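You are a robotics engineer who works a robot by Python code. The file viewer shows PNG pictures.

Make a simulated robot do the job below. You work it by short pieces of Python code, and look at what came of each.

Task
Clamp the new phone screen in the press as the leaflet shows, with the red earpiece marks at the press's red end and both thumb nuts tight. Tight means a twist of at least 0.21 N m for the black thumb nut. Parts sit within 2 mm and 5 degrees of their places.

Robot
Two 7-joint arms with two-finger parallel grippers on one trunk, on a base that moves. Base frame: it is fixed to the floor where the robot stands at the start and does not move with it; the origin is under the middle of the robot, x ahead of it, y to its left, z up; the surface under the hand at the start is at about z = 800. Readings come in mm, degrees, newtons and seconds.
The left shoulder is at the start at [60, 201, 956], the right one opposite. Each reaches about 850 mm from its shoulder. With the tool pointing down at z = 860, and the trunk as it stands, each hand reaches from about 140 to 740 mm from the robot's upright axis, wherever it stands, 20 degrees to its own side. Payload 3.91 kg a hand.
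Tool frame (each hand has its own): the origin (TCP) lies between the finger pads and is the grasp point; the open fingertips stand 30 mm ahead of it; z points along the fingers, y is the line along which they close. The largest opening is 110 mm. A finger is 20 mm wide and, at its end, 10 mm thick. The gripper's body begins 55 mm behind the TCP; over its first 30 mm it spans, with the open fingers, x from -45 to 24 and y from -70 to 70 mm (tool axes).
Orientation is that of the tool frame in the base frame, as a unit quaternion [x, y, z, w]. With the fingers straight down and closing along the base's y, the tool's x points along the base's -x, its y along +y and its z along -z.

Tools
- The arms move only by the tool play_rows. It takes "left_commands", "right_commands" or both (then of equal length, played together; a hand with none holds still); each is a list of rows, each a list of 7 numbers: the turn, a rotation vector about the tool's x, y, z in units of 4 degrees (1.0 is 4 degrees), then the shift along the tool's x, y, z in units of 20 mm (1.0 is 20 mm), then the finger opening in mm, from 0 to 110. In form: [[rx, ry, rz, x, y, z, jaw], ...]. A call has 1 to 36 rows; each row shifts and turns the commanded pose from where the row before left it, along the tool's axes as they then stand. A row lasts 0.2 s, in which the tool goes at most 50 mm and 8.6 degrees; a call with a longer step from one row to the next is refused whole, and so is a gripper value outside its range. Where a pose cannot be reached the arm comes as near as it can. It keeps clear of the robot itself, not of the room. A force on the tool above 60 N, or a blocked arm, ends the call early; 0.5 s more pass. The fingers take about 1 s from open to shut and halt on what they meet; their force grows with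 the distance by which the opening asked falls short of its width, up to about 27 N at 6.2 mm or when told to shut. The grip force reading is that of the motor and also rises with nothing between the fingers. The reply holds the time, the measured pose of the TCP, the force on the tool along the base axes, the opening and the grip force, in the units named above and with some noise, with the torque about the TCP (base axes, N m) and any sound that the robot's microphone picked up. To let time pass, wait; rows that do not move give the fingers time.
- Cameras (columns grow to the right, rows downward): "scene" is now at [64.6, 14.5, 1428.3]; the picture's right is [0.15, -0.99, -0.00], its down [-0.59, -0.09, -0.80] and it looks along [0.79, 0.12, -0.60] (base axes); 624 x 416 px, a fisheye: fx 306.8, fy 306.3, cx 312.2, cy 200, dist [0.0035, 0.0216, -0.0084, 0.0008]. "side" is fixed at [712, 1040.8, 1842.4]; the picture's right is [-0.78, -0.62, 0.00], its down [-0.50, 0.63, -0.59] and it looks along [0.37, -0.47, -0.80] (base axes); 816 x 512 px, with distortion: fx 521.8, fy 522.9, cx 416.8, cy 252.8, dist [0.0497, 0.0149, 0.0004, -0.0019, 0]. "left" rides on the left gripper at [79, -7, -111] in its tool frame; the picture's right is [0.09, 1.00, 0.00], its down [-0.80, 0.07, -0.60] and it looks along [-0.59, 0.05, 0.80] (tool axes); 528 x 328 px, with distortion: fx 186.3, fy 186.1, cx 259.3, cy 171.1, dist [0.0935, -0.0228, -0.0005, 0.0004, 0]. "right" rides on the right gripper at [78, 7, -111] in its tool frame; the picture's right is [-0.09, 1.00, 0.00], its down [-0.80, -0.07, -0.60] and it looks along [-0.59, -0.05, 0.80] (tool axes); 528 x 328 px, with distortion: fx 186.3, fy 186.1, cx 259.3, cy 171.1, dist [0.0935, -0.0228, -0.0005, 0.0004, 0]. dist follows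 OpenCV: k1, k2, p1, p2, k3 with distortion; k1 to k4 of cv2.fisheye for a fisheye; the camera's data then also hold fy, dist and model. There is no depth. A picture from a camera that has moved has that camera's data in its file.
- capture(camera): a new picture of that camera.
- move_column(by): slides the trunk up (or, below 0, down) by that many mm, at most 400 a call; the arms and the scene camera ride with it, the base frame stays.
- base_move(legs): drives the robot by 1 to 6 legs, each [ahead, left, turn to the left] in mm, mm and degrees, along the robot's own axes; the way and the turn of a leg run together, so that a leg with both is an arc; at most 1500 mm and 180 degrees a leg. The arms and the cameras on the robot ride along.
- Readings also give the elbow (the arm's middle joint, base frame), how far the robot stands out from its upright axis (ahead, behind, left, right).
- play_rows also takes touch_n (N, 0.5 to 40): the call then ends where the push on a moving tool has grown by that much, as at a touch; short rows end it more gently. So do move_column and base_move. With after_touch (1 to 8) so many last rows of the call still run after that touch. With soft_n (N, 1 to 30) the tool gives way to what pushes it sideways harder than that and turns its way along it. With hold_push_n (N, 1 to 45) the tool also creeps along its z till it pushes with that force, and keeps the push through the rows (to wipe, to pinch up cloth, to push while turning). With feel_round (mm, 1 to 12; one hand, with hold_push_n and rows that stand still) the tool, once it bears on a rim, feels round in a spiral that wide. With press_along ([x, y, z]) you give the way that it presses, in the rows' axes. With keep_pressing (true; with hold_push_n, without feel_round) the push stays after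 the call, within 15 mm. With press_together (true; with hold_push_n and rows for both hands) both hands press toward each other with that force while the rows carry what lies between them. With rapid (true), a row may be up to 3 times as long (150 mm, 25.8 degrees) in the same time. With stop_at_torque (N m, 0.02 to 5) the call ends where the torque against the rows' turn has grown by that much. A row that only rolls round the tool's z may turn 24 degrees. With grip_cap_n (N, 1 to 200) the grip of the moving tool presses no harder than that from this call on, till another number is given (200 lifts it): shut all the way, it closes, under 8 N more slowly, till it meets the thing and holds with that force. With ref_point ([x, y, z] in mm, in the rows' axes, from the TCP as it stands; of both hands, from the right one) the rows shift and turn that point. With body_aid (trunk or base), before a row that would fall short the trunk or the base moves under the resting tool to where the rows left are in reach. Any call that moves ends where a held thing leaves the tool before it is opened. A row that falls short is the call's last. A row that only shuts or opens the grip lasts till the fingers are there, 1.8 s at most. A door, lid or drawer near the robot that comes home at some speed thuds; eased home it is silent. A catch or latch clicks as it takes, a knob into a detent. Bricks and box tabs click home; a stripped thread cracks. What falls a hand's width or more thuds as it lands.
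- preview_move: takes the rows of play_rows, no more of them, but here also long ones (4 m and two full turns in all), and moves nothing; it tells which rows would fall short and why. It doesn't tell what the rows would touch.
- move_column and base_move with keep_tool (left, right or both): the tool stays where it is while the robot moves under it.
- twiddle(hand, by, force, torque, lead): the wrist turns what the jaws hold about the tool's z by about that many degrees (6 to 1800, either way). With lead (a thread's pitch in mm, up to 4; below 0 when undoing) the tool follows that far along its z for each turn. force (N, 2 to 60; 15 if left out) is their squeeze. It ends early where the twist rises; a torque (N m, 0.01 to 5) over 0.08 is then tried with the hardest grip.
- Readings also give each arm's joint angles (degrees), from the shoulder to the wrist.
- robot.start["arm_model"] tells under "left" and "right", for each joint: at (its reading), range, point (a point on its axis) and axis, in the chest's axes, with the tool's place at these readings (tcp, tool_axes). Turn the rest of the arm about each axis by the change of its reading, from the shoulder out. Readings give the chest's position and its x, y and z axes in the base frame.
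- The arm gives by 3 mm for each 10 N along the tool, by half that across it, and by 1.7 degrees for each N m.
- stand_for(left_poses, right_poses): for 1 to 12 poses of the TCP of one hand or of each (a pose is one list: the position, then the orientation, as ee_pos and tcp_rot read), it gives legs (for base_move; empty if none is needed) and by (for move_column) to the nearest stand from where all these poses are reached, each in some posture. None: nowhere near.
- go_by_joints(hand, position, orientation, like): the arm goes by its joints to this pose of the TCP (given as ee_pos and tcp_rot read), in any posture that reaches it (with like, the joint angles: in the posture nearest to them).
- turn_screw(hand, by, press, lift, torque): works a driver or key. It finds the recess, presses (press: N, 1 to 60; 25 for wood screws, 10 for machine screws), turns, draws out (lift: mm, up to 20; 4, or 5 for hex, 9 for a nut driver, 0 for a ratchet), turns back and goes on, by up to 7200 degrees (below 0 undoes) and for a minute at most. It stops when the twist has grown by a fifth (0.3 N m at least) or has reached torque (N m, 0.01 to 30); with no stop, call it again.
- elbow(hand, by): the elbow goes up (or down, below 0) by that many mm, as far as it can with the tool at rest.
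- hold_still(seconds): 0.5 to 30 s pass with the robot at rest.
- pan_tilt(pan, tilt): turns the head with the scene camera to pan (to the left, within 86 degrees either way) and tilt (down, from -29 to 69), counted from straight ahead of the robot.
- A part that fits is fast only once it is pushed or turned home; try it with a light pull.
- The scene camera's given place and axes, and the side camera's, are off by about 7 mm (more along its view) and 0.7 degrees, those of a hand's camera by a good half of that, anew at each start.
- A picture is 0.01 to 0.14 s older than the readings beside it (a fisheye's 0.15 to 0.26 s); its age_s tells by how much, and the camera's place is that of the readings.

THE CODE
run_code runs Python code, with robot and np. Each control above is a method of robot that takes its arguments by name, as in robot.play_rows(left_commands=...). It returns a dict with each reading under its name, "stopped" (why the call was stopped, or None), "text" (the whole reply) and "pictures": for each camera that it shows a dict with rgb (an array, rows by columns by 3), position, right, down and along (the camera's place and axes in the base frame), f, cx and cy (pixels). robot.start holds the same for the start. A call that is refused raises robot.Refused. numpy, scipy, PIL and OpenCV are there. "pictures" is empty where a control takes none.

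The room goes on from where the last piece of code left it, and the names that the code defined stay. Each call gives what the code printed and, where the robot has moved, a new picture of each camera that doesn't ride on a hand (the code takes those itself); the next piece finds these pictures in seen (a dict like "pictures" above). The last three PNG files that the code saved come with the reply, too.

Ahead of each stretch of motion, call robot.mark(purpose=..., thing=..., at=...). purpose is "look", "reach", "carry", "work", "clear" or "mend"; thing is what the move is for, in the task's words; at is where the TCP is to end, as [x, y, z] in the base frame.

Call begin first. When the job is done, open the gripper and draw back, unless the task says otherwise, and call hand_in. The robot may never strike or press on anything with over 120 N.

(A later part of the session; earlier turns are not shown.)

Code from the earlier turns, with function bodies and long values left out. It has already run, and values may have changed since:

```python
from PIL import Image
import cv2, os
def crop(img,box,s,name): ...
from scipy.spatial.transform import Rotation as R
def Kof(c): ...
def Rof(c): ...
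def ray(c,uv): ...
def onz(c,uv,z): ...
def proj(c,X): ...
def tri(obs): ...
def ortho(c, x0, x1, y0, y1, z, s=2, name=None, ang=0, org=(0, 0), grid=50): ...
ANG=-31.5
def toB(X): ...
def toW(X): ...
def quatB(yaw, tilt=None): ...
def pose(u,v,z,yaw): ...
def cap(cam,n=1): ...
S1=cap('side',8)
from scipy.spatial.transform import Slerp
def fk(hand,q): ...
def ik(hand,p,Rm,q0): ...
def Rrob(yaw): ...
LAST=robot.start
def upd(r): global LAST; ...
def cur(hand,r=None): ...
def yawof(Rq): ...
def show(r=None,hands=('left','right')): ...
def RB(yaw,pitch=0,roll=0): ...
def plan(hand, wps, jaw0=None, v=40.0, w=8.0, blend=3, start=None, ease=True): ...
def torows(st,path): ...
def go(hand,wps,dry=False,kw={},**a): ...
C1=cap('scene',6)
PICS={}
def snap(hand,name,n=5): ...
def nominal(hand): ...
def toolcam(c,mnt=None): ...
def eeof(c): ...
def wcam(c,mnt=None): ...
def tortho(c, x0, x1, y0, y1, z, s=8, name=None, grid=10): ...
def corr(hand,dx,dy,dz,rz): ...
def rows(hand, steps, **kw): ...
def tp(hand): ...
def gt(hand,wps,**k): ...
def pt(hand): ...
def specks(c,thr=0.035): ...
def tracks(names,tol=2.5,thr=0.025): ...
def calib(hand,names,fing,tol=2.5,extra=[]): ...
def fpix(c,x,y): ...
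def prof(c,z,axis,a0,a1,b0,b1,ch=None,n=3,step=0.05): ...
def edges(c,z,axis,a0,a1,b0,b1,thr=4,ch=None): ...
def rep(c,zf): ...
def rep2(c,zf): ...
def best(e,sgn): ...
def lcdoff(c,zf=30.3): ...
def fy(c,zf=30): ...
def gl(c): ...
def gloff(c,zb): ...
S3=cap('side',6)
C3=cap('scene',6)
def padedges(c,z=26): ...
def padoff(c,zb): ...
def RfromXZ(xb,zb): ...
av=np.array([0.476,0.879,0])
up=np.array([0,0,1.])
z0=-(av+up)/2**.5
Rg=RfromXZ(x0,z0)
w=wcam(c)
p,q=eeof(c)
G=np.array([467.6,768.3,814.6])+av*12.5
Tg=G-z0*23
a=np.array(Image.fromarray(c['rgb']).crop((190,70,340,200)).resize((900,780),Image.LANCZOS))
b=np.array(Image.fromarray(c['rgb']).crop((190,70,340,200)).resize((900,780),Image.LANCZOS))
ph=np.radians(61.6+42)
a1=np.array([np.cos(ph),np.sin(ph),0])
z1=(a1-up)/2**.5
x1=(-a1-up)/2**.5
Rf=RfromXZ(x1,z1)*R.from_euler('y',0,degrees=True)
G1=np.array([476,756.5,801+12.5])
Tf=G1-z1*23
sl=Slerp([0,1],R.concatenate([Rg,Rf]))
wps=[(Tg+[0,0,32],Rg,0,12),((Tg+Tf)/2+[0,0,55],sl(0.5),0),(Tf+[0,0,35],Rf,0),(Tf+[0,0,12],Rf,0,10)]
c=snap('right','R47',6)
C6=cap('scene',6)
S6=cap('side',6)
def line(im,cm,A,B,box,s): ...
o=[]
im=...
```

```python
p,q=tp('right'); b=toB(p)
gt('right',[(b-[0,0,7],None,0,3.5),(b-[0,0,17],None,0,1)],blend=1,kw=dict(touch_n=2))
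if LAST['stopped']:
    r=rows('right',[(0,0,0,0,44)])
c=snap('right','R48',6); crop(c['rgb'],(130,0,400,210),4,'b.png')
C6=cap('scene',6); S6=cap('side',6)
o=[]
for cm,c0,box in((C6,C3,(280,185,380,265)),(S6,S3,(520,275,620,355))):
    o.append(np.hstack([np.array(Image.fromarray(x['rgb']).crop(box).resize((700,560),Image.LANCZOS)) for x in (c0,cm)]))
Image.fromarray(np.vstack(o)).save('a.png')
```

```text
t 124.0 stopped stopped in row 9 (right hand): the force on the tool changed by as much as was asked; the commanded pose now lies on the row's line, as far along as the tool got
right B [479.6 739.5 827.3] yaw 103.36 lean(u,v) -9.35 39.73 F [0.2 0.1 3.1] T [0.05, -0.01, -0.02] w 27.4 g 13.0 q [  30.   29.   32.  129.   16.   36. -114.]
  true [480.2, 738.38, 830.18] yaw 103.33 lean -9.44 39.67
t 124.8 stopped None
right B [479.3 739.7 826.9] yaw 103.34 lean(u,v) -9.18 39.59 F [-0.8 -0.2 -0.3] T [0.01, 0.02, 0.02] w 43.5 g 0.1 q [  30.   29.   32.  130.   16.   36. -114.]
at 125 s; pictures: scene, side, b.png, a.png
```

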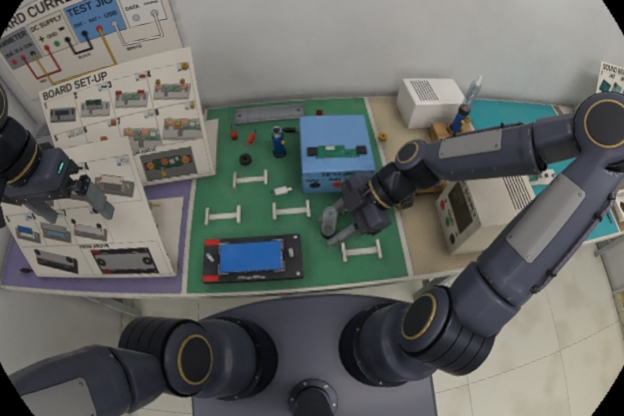

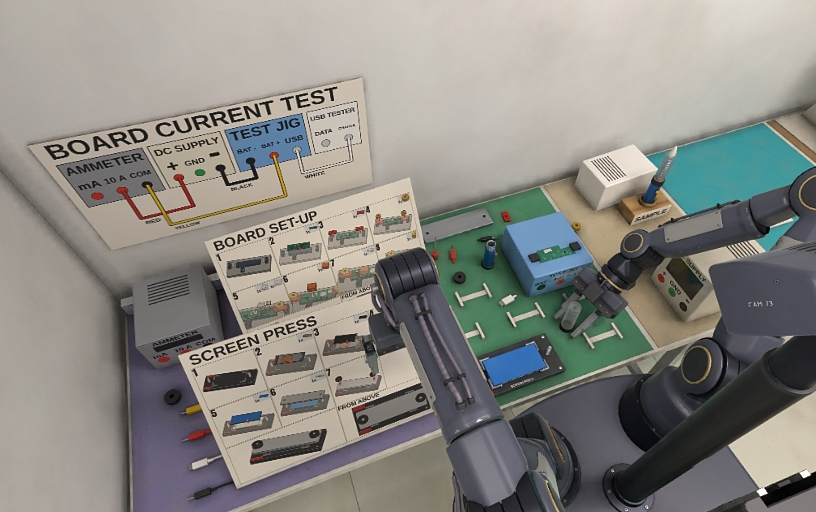

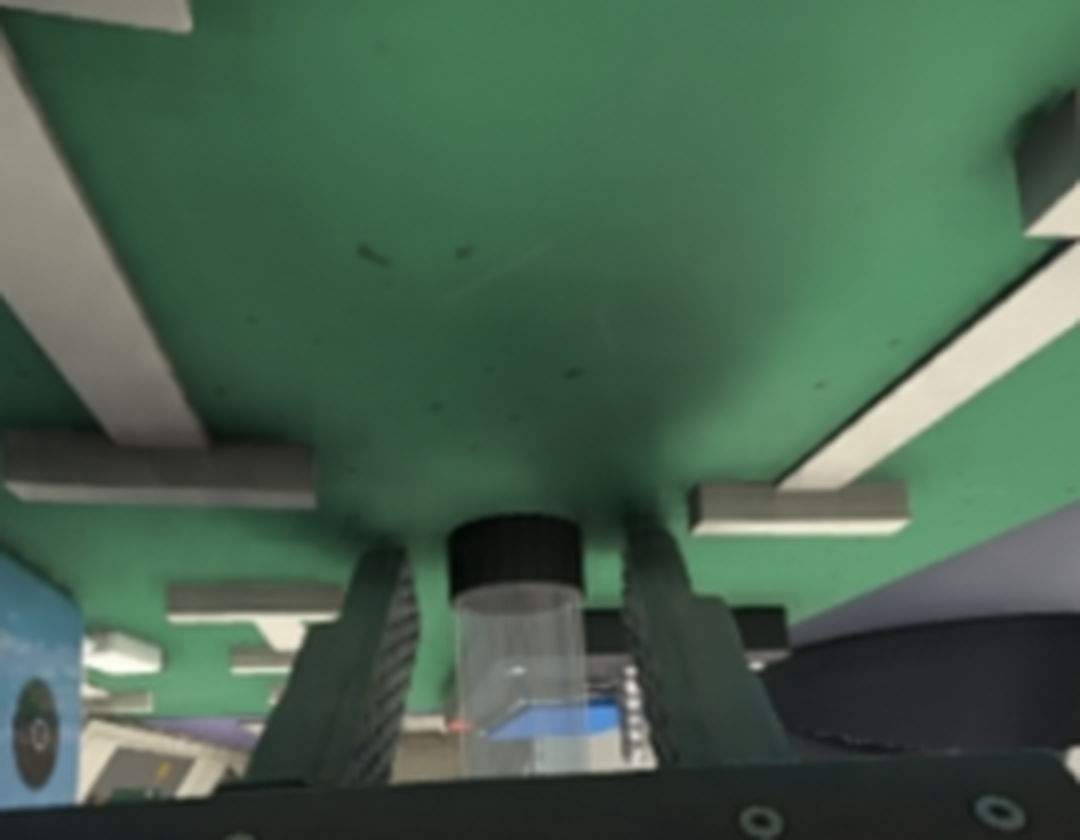

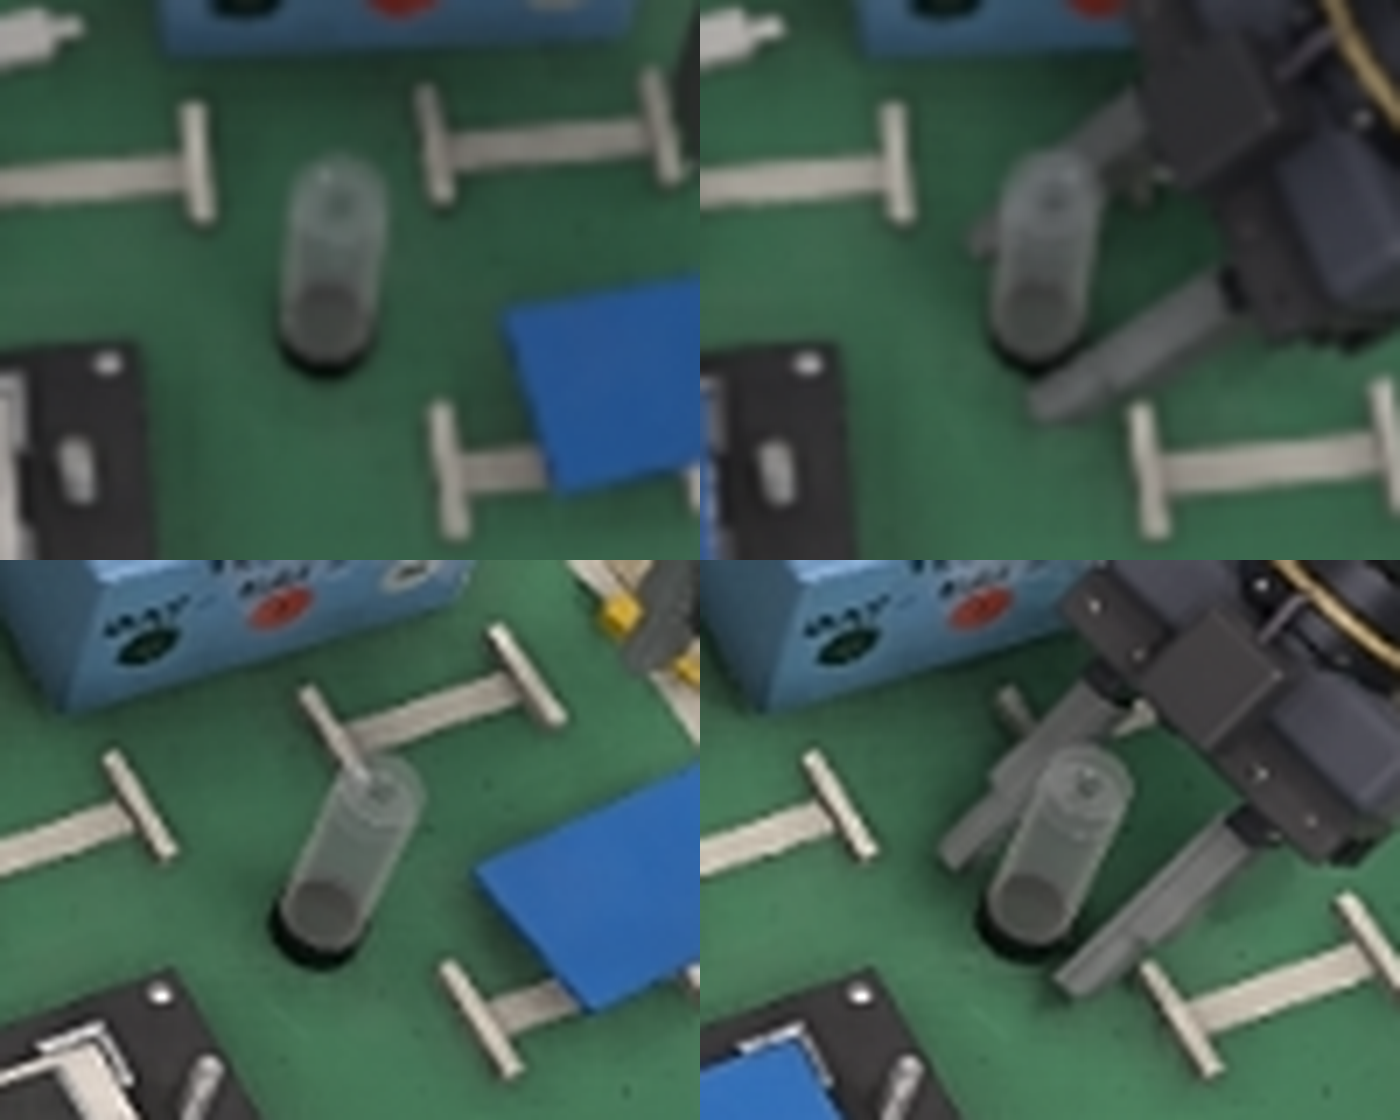

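```python
p,q=tp('right'); b=toB(p)
robot.mark(purpose='clear',thing='clear tube',at=list(toW([540,590,995])))
wps=[(b-z1*70,None,50,16),([540,590,995],RB(90),84,32)]
gt('right',wps)
print('elbow',toB(LAST['right_elbow']))
a=ortho(wcam(PICS['R15']),800,930,520,720,801,s=4,grid=10,ang=ANG)
b=ortho(S1,700,930,740,1040,803,s=3,grid=10,ang=ANG); d=ortho(C1,700,930,740,1040,803,s=3,grid=10,ang=ANG)
Image.fromarray(a).save('a.png'); Image.fromarray(np.hstack([b,d])).save('b.png')
Image.fromarray(ortho(S1,340,800,1400,1750,801,s=2.5,grid=20,ang=ANG)).save('c.png')
for bv in (1180,):
    base=np.array([172,bv,956.])
    for hand,lst in (('right',[('over',535,956,995,90),('plate',826,875,831,90),('press',428,911,858,90),('nut1',683,930,833,90),('nut1',683,930,833,0),('stud',428,832,862,90),('stud',428,832,862,0)]),('left',[('nut2',615,1590,833,0),('via',400,1400,1000,0),('stud',428,993,862,0),('stud',428,993,862,60)])):
        q=LAST[hand+'_joint angles']
        for n,u,v,z,yw in lst:
            q,e=ik(hand,np.array([u,v,z])-base,Rrob(yw),q)
            print(hand,n,q.round(),round(e,1),'elbow',(fk(hand,q)[2][3]+base).round())
```

```text
t 128.0 stopped None
right B [540.3 590.2 995.4] yaw 90.17 lean(u,v) 0.24 -0.27 F [ 0.1  0.1 -0.3] T [-0.02, 0.0, 0.02] w 83.4 g 0.1 q [ 22.   3.  34. 106. -22.  77. -71.]
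  true [539.43, 590.07, 996.81] yaw 90.26 lean 0.16 -0.15
elbow [ 250.6  491.6 1270.3]
right over [ 21.   3.  34. 106. -22.  77. -71.] 0.0 elbow [ 248.  856. 1271.]
right plate [ 13.  61.  20.  41. -38.  81. -87.] 0.0 elbow [ 519.  858. 1086.]
right press [ 19.  -5.  11. 138. -26.  47. -80.] 0.0 elbow [ 203.  872. 1276.]
right nut1 [  8.  36.   9.  89. -30.  58. -74.] 0.0 elbow [ 428.  858. 1203.]
right nut1 [ -6.  37. -13.  89. -15.  54.   5.] 0.0 elbow [ 430.  907. 1219.]
right stud [ -4.  -6. -29. 131. -28.  49. -97.] 0.0 elbow [ 194.  861. 1271.]
right stud [  3.  -6. -22. 131. -27.  49.  -8.] 0.0 elbow [ 196.  865. 1273.]
left nut2 [ 18.  26.  -8.  94. -19.  53. -14.] 0.0 elbow [ 373. 1528. 1225.]
left via [  6. -23.  20. 125. -12.  81.  14.] 0.0 elbow [ 101. 1475. 1254.]
left stud [-56.  50.  11.  93. -20.  58.  78.] 0.0 elbow [ 375. 1252. 1233.]
left stud [-67.  50.  -4.  93.  -7.  56. 128.] 0.0 elbow [ 333. 1233. 1242.]
at 128 s; pictures: scene, side, a.png, b.png, c.png
```

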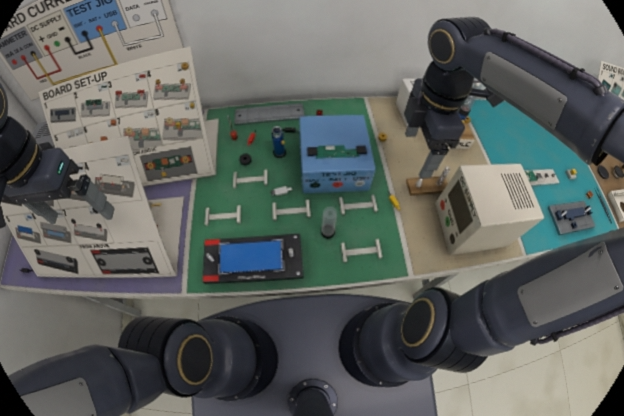

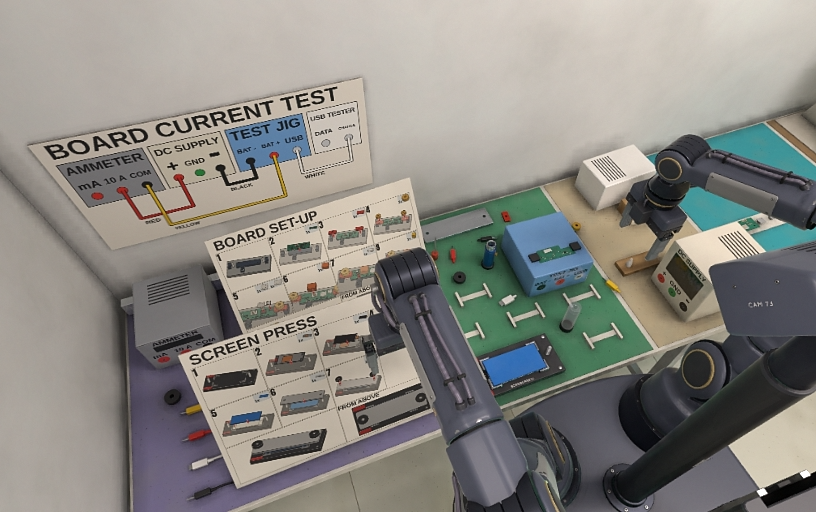

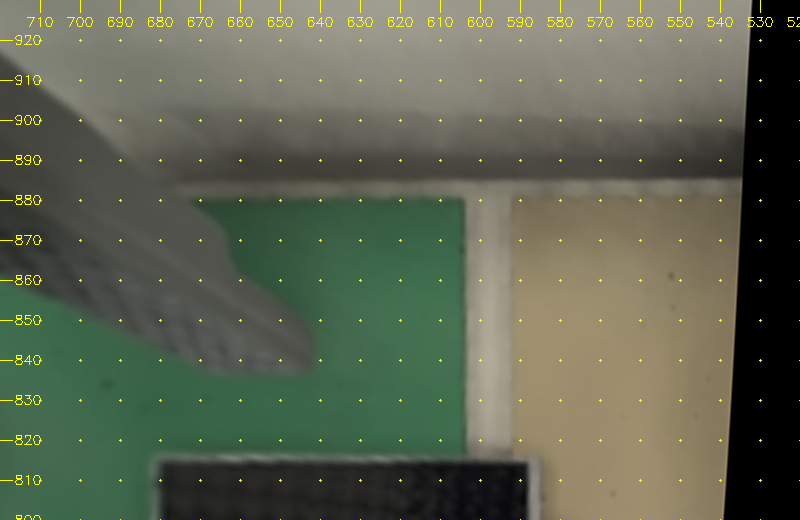

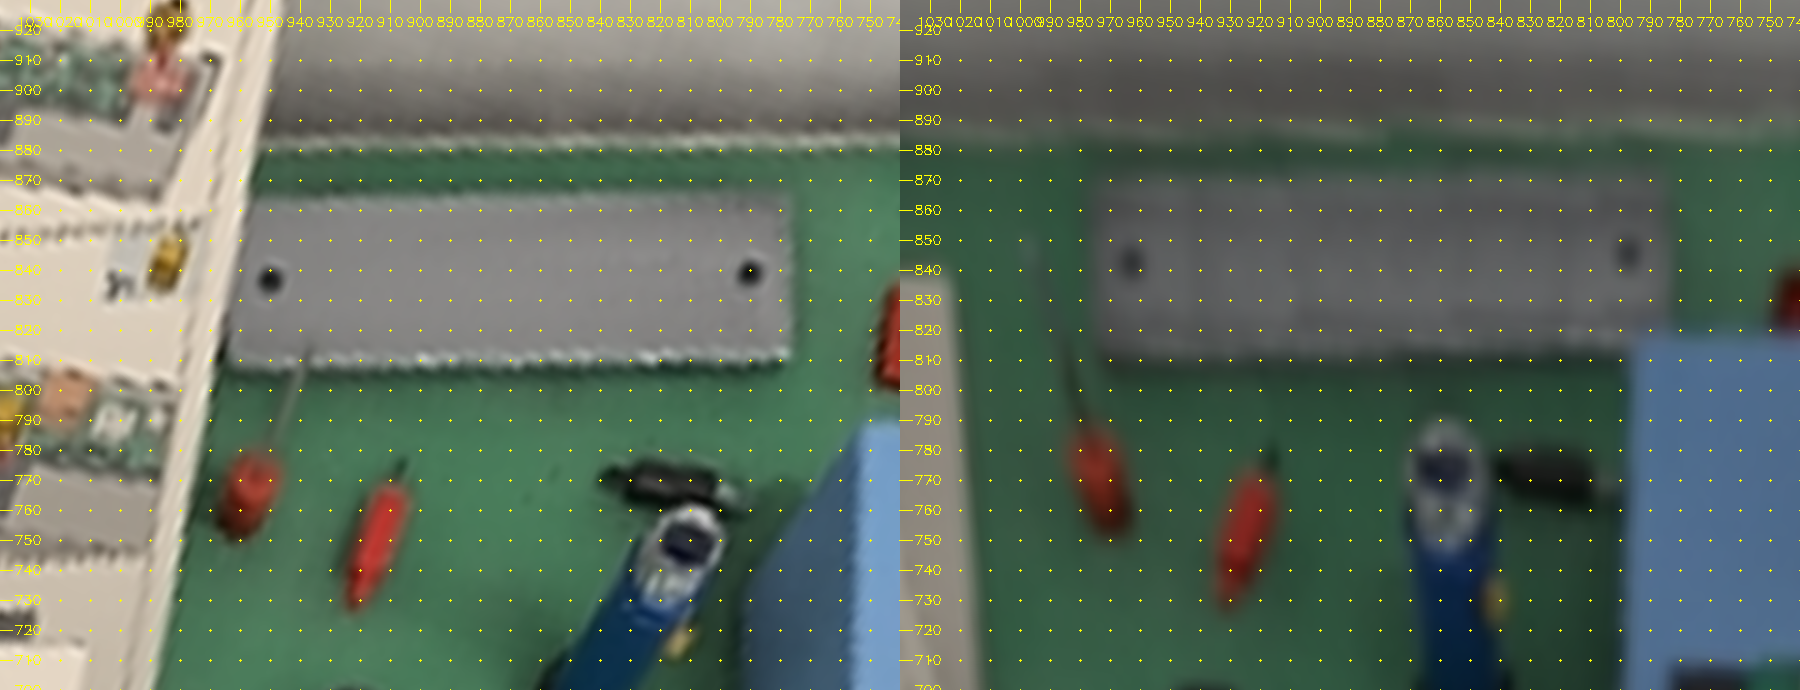

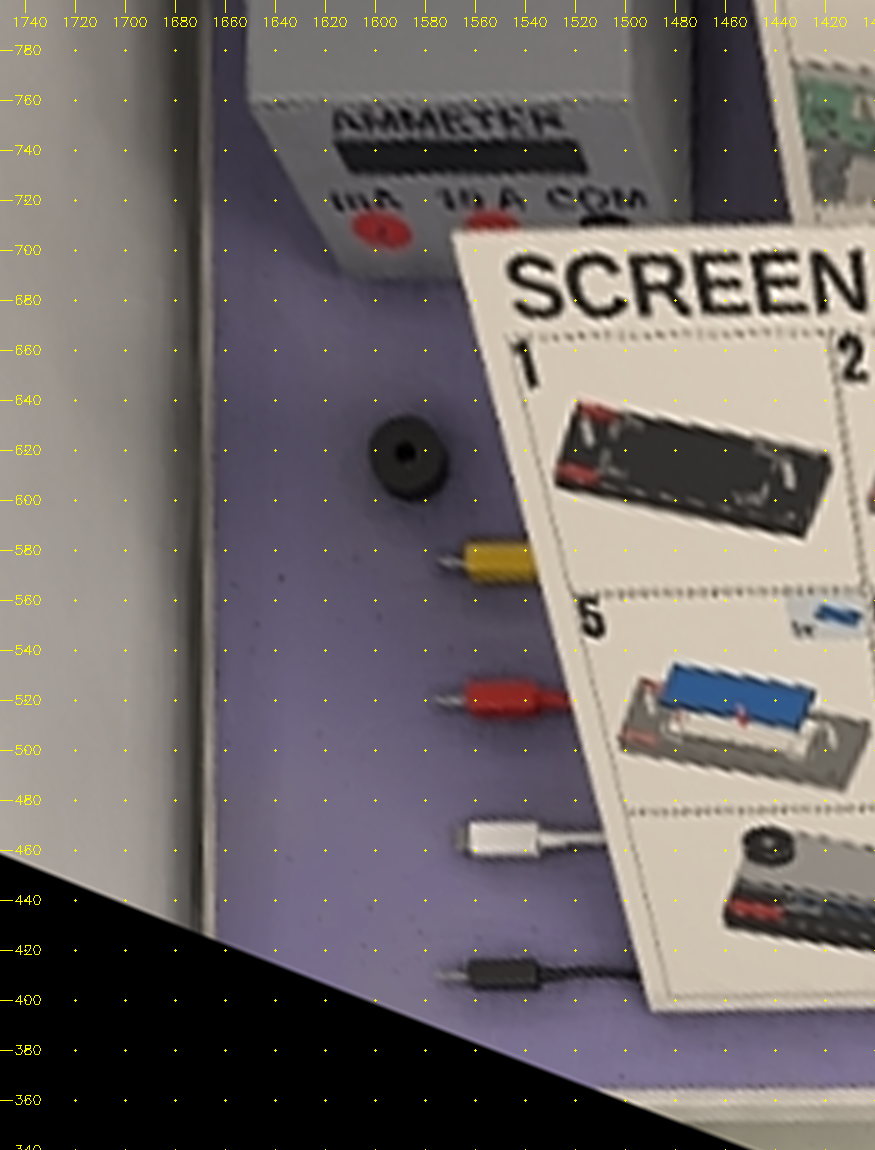

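```python
robot.mark(purpose='reach',thing='press plate',at=list(toW([537,956,996])))
r=upd(robot.base_move(legs=[[0,366,0]])); show(); print(toB(r['robot x, y, heading']), r['text'][-300:])
c=snap('right','R49',6); L3=snap('left','L3',6)
crop(c['rgb'],(0,0,528,220),3,'b.png'); crop(L3['rgb'],(0,0,528,220),3,'c.png')
ortho(wcam(c),380,900,800,1100,806,s=2.5,grid=20,ang=ANG,name='a.png');
```

```text
t 130.4 stopped None
left B [ 419.  1520.4 1070.3] yaw 0.40 lean(u,v) -0.14 0.08 F [-0.2  0.3 -0.1] T [-0.02, -0.01, 0.0] w 110.2 g 0.1 q [ -5. -21.  -5. 106. -22.  95.  -2.]
right B [537.9 964.9 995.5] yaw 90.17 lean(u,v) 0.14 -0.21 F [-0.3 -0.1  0.6] T [0.01, 0.0, 0.02] w 83.4 g 0.1 q [ 22.   3.  34. 106. -22.  77. -71.]
[ 168.3 1186.   -31.2] 7.4, 1270.9]
trunk travel left (down, up): [-400.0, 190.0]
robot x, y, heading: [763.2, 923.3, -31.2]
stands out: [421.0, 287.0, 399.0, 393.0]
chest position: [768.8, 923.4, 955.3]
chest axes: [[0.8563, -0.5165, -0.0007], [0.5165, 0.8563, 0.0004], [0.0003, -0.0007, 1.0]]
head pan, tilt: [-4.9, 60.1]
at 130 s; pictures: scene, side, b.png, c.png, a.png
```

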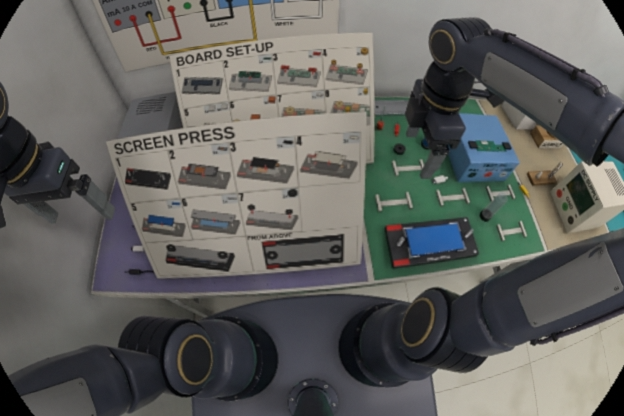

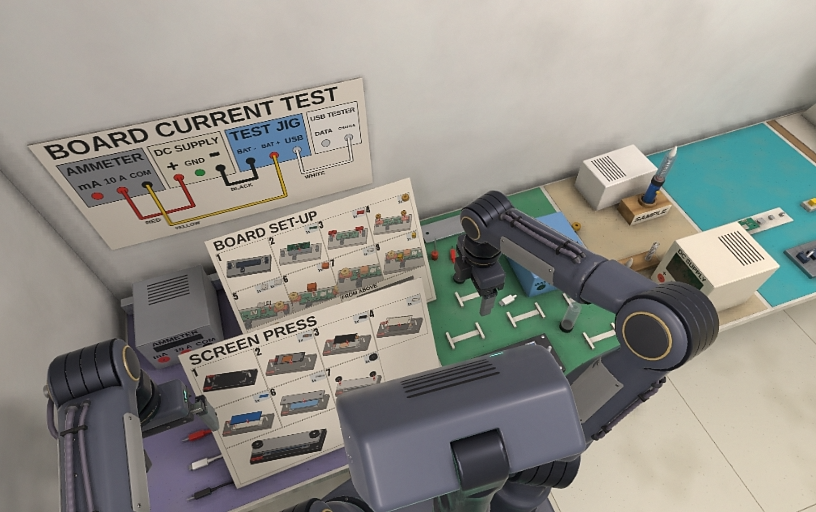

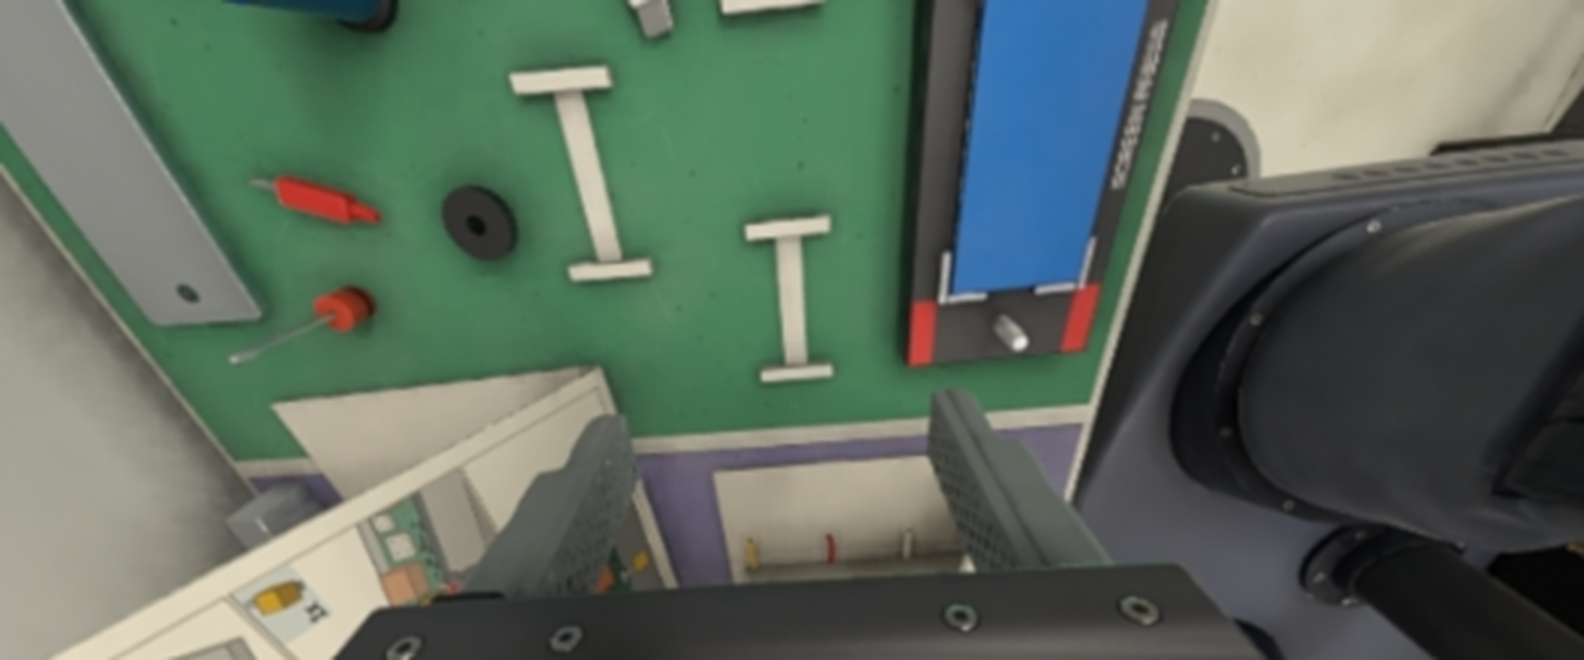

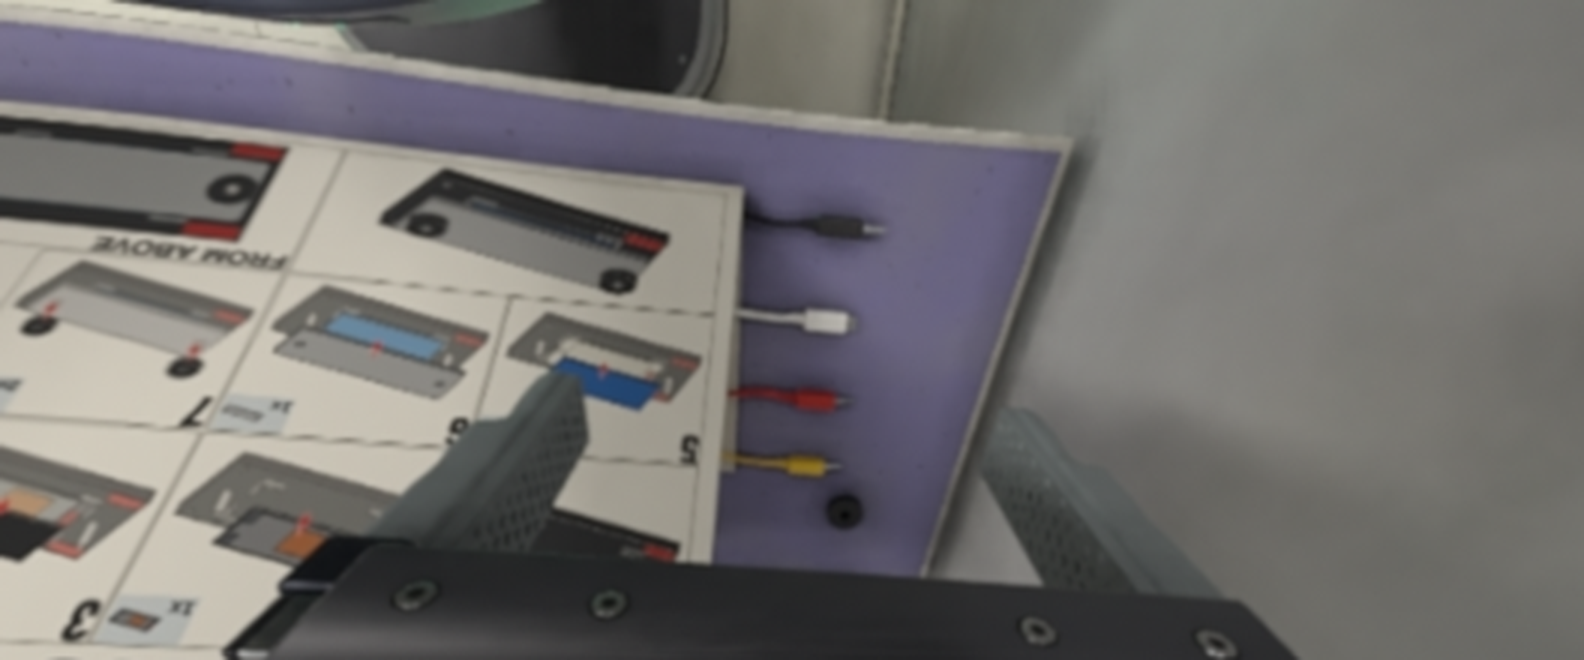

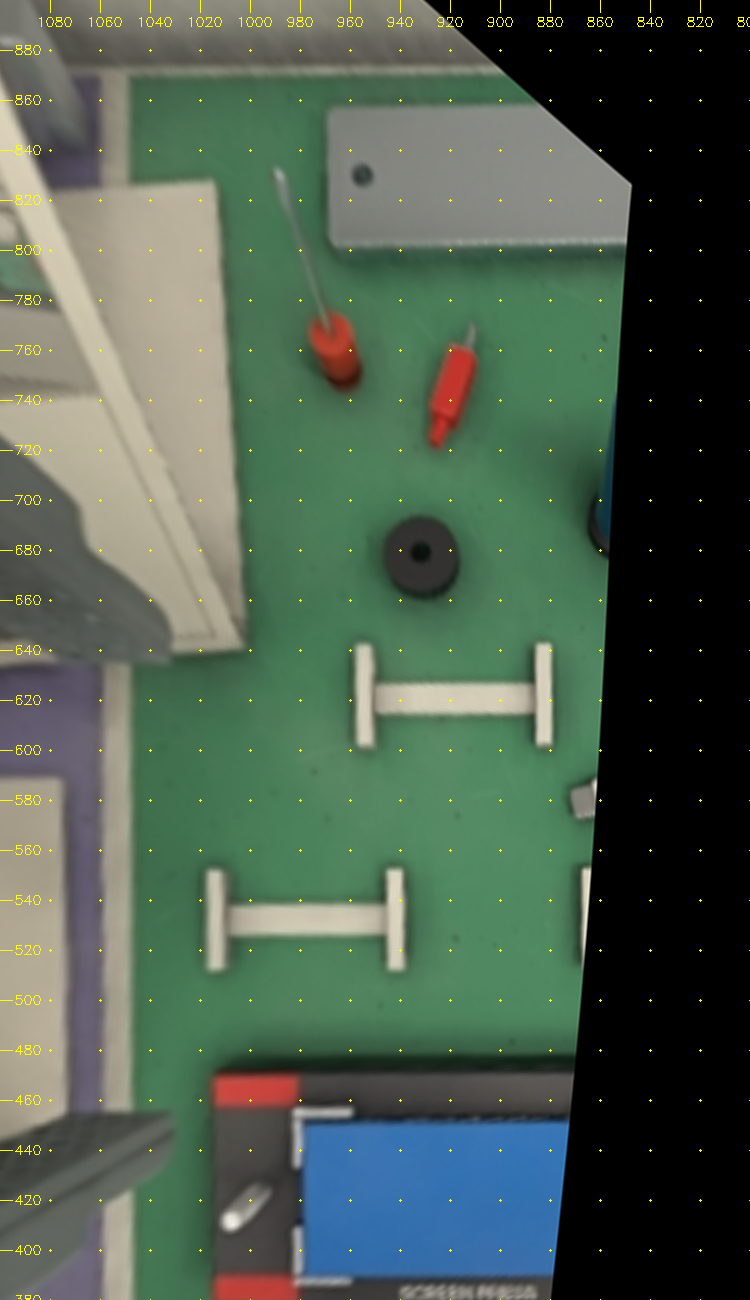

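```python
robot.mark(purpose='reach',thing='press plate',at=list(toW([821,875,831])))
wps=[([690,890,985],RB(90.4),88),([805,875,965],RB(90.6),90,30),([808,875,925],RB(90.6),90,20)]
gt('right',wps,dry=True); gt('right',wps)
print('elbow',toB(LAST['right_elbow']))
c=snap('right','R50',8)
crop(c['rgb'],(0,0,528,220),3,'b.png')
ortho(wcam(c),720,920,760,1000,805,s=5,grid=10,ang=ANG,name='a.png')
S7=cap('side',4); crop(S7['rgb'],(400,130,560,290),6,'c.png')
```

```text
14 rows every row is in reach
t 133.8 stopped None
right B [808.6 875.7 923.5] yaw 90.83 lean(u,v) -0.15 0.21 F [0.6 0.7 0. ] T [-0.01, -0.05, 0.02] w 89.2 g 0.0 q [ 13.  53.  24.  40. -39.  91. -88.]
  true [808.34, 874.84, 924.47] yaw 90.77 lean -0.24 0.14
elbow [ 494.6  860.8 1128.3]
at 134 s; pictures: scene, side, b.png, a.png, c.png
```

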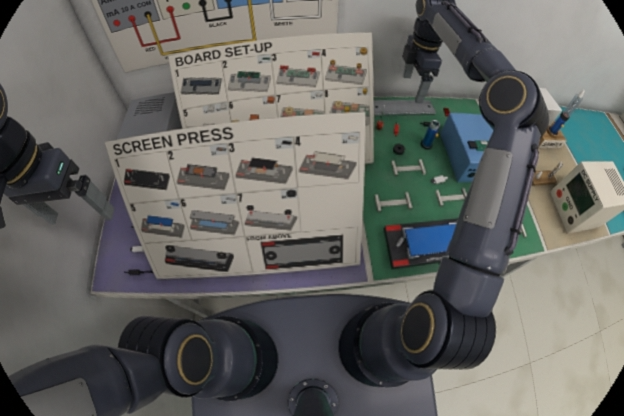

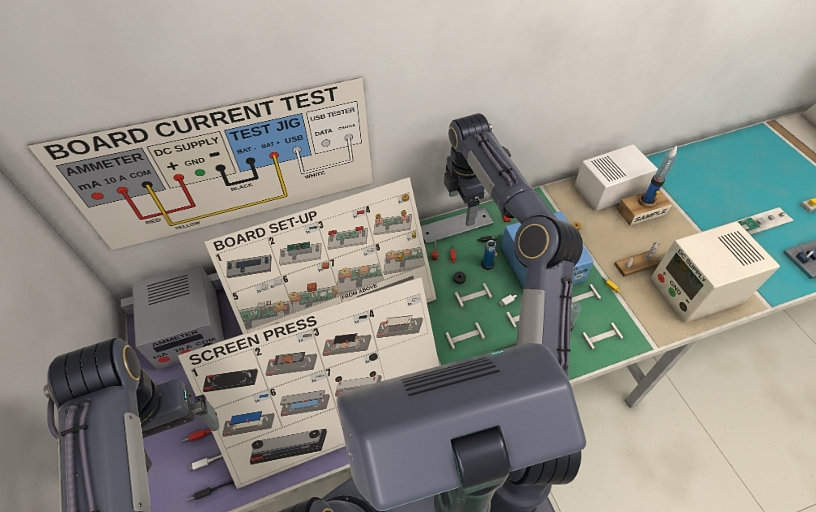

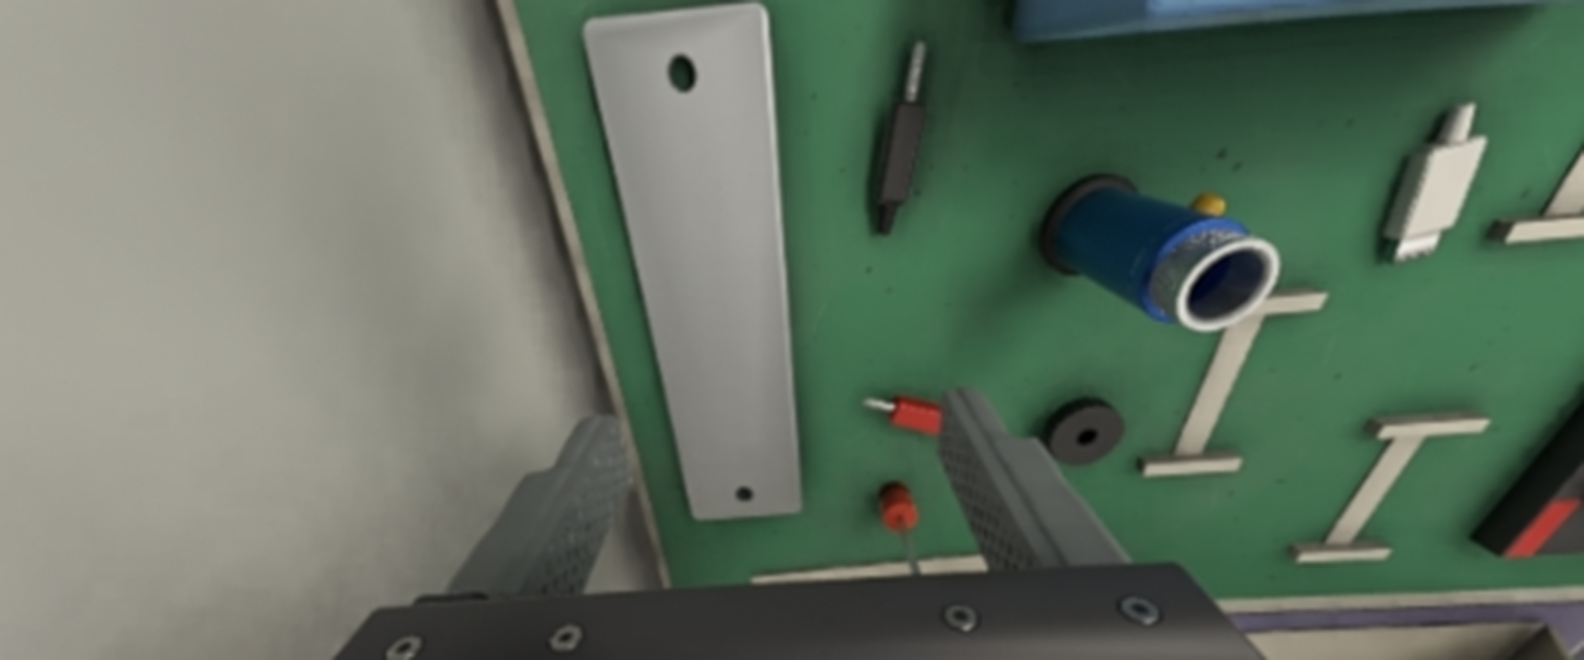

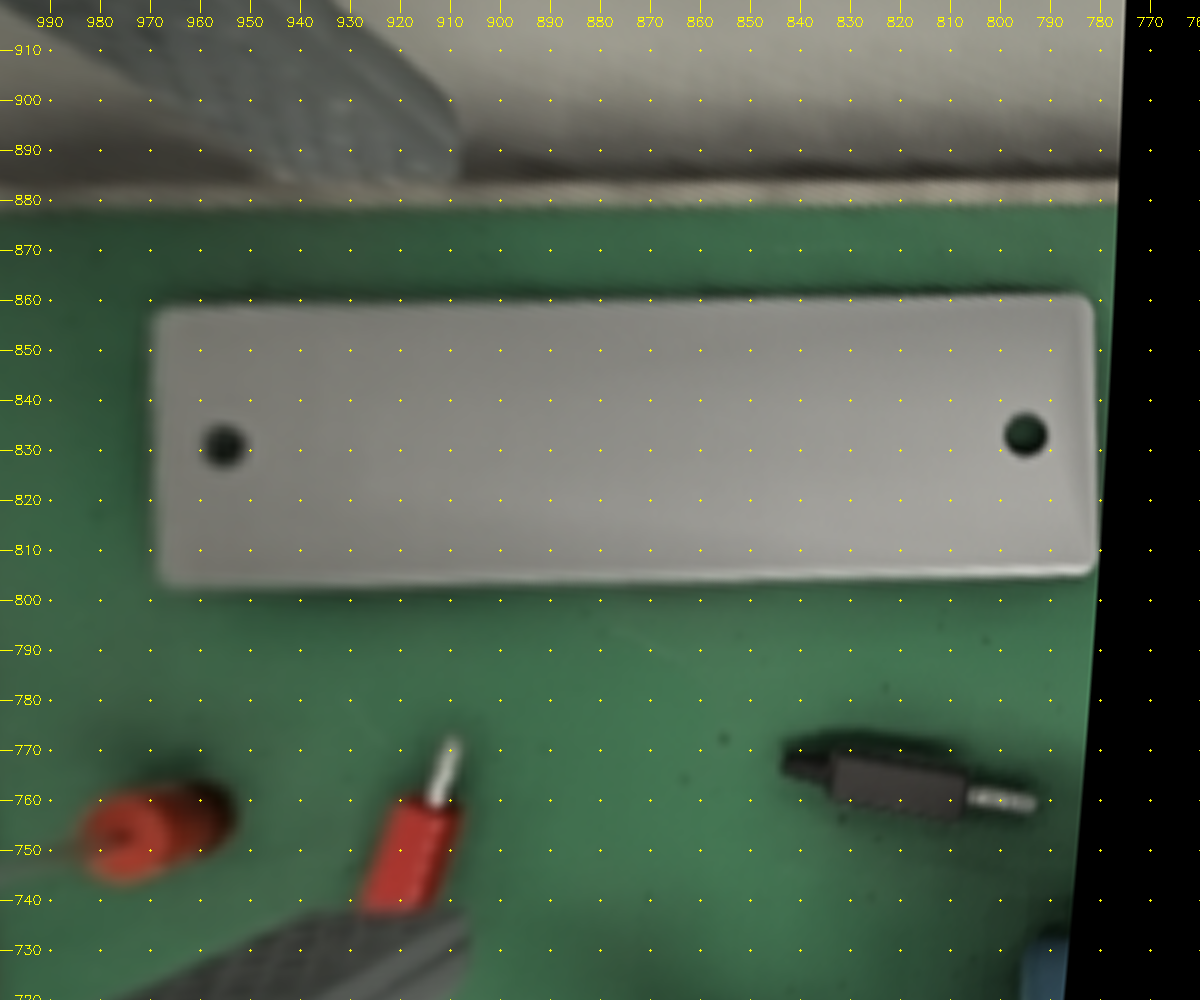

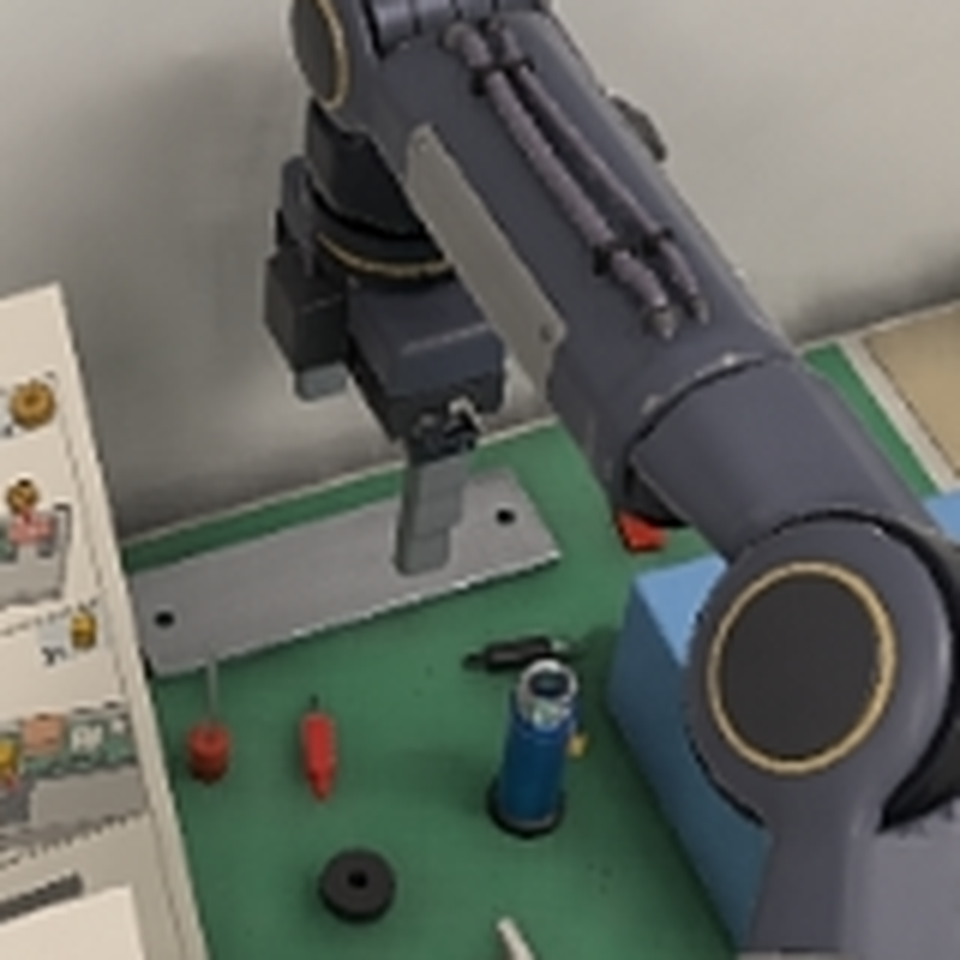

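```python
gt('right',[([820.5,875,900],RB(90.85),86,14),([821,875,845],RB(90.85),86,14)],blend=2)
c=snap('right','R51',6); p,q=eeof(c)
a=tortho(c,-60,95,-65,55,p[2]-806,s=6,grid=10)
ok=LAST['stopped'] is None and np.linalg.norm(LAST['right_contact_force'])<3
yb=best(edges(c,p[2]-806,'y',-46,-32,20,40,4),1); print('back edge y',yb)
if ok and yb>-41.5:
    r=rows('right',[(0,0,4,0,86),(0,0,3.5,0,86),(0,0,2.5,0,86)]+[(0,0,1,0,86)]*9,touch_n=2.5); pt('right')
    c=snap('right','R52',6); a=np.hstack([a,tortho(c,-60,95,-65,55,25,s=6,grid=10)])
Image.fromarray(a).save('a.png')
```

```text
t 135.9 stopped None
right B [819.5 876.2 841.9] yaw 90.73 lean(u,v) 0.36 -0.07 F [-1.1  0.8 -0.4] T [0.04, 0.03, 0.01] w 86.2 g 0.0 q [ 16.  58.  25.  44. -42.  81. -86.]
  true [820.48, 874.56, 843.89] yaw 90.86 lean 0.19 -0.17
back edge y -39.9
t 138.4 stopped stopped in row 10 (right hand): the force on the tool changed by as much as was asked; the commanded pose now lies on the row's line, as far along as the tool got
right B [819.6 875.  830.6] yaw 90.73 lean(u,v) 0.26 -0.01 F [ 0.1 -0.1  0.2] T [0.01, 0.01, 0.0] w 86.2 g 0.1 q [ 17.  59.  25.  45. -42.  80. -86.]
  true [820.75, 874.77, 831.06] yaw 90.68 lean 0.19 -0.12
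at 138 s; pictures: scene, side, a.png
```

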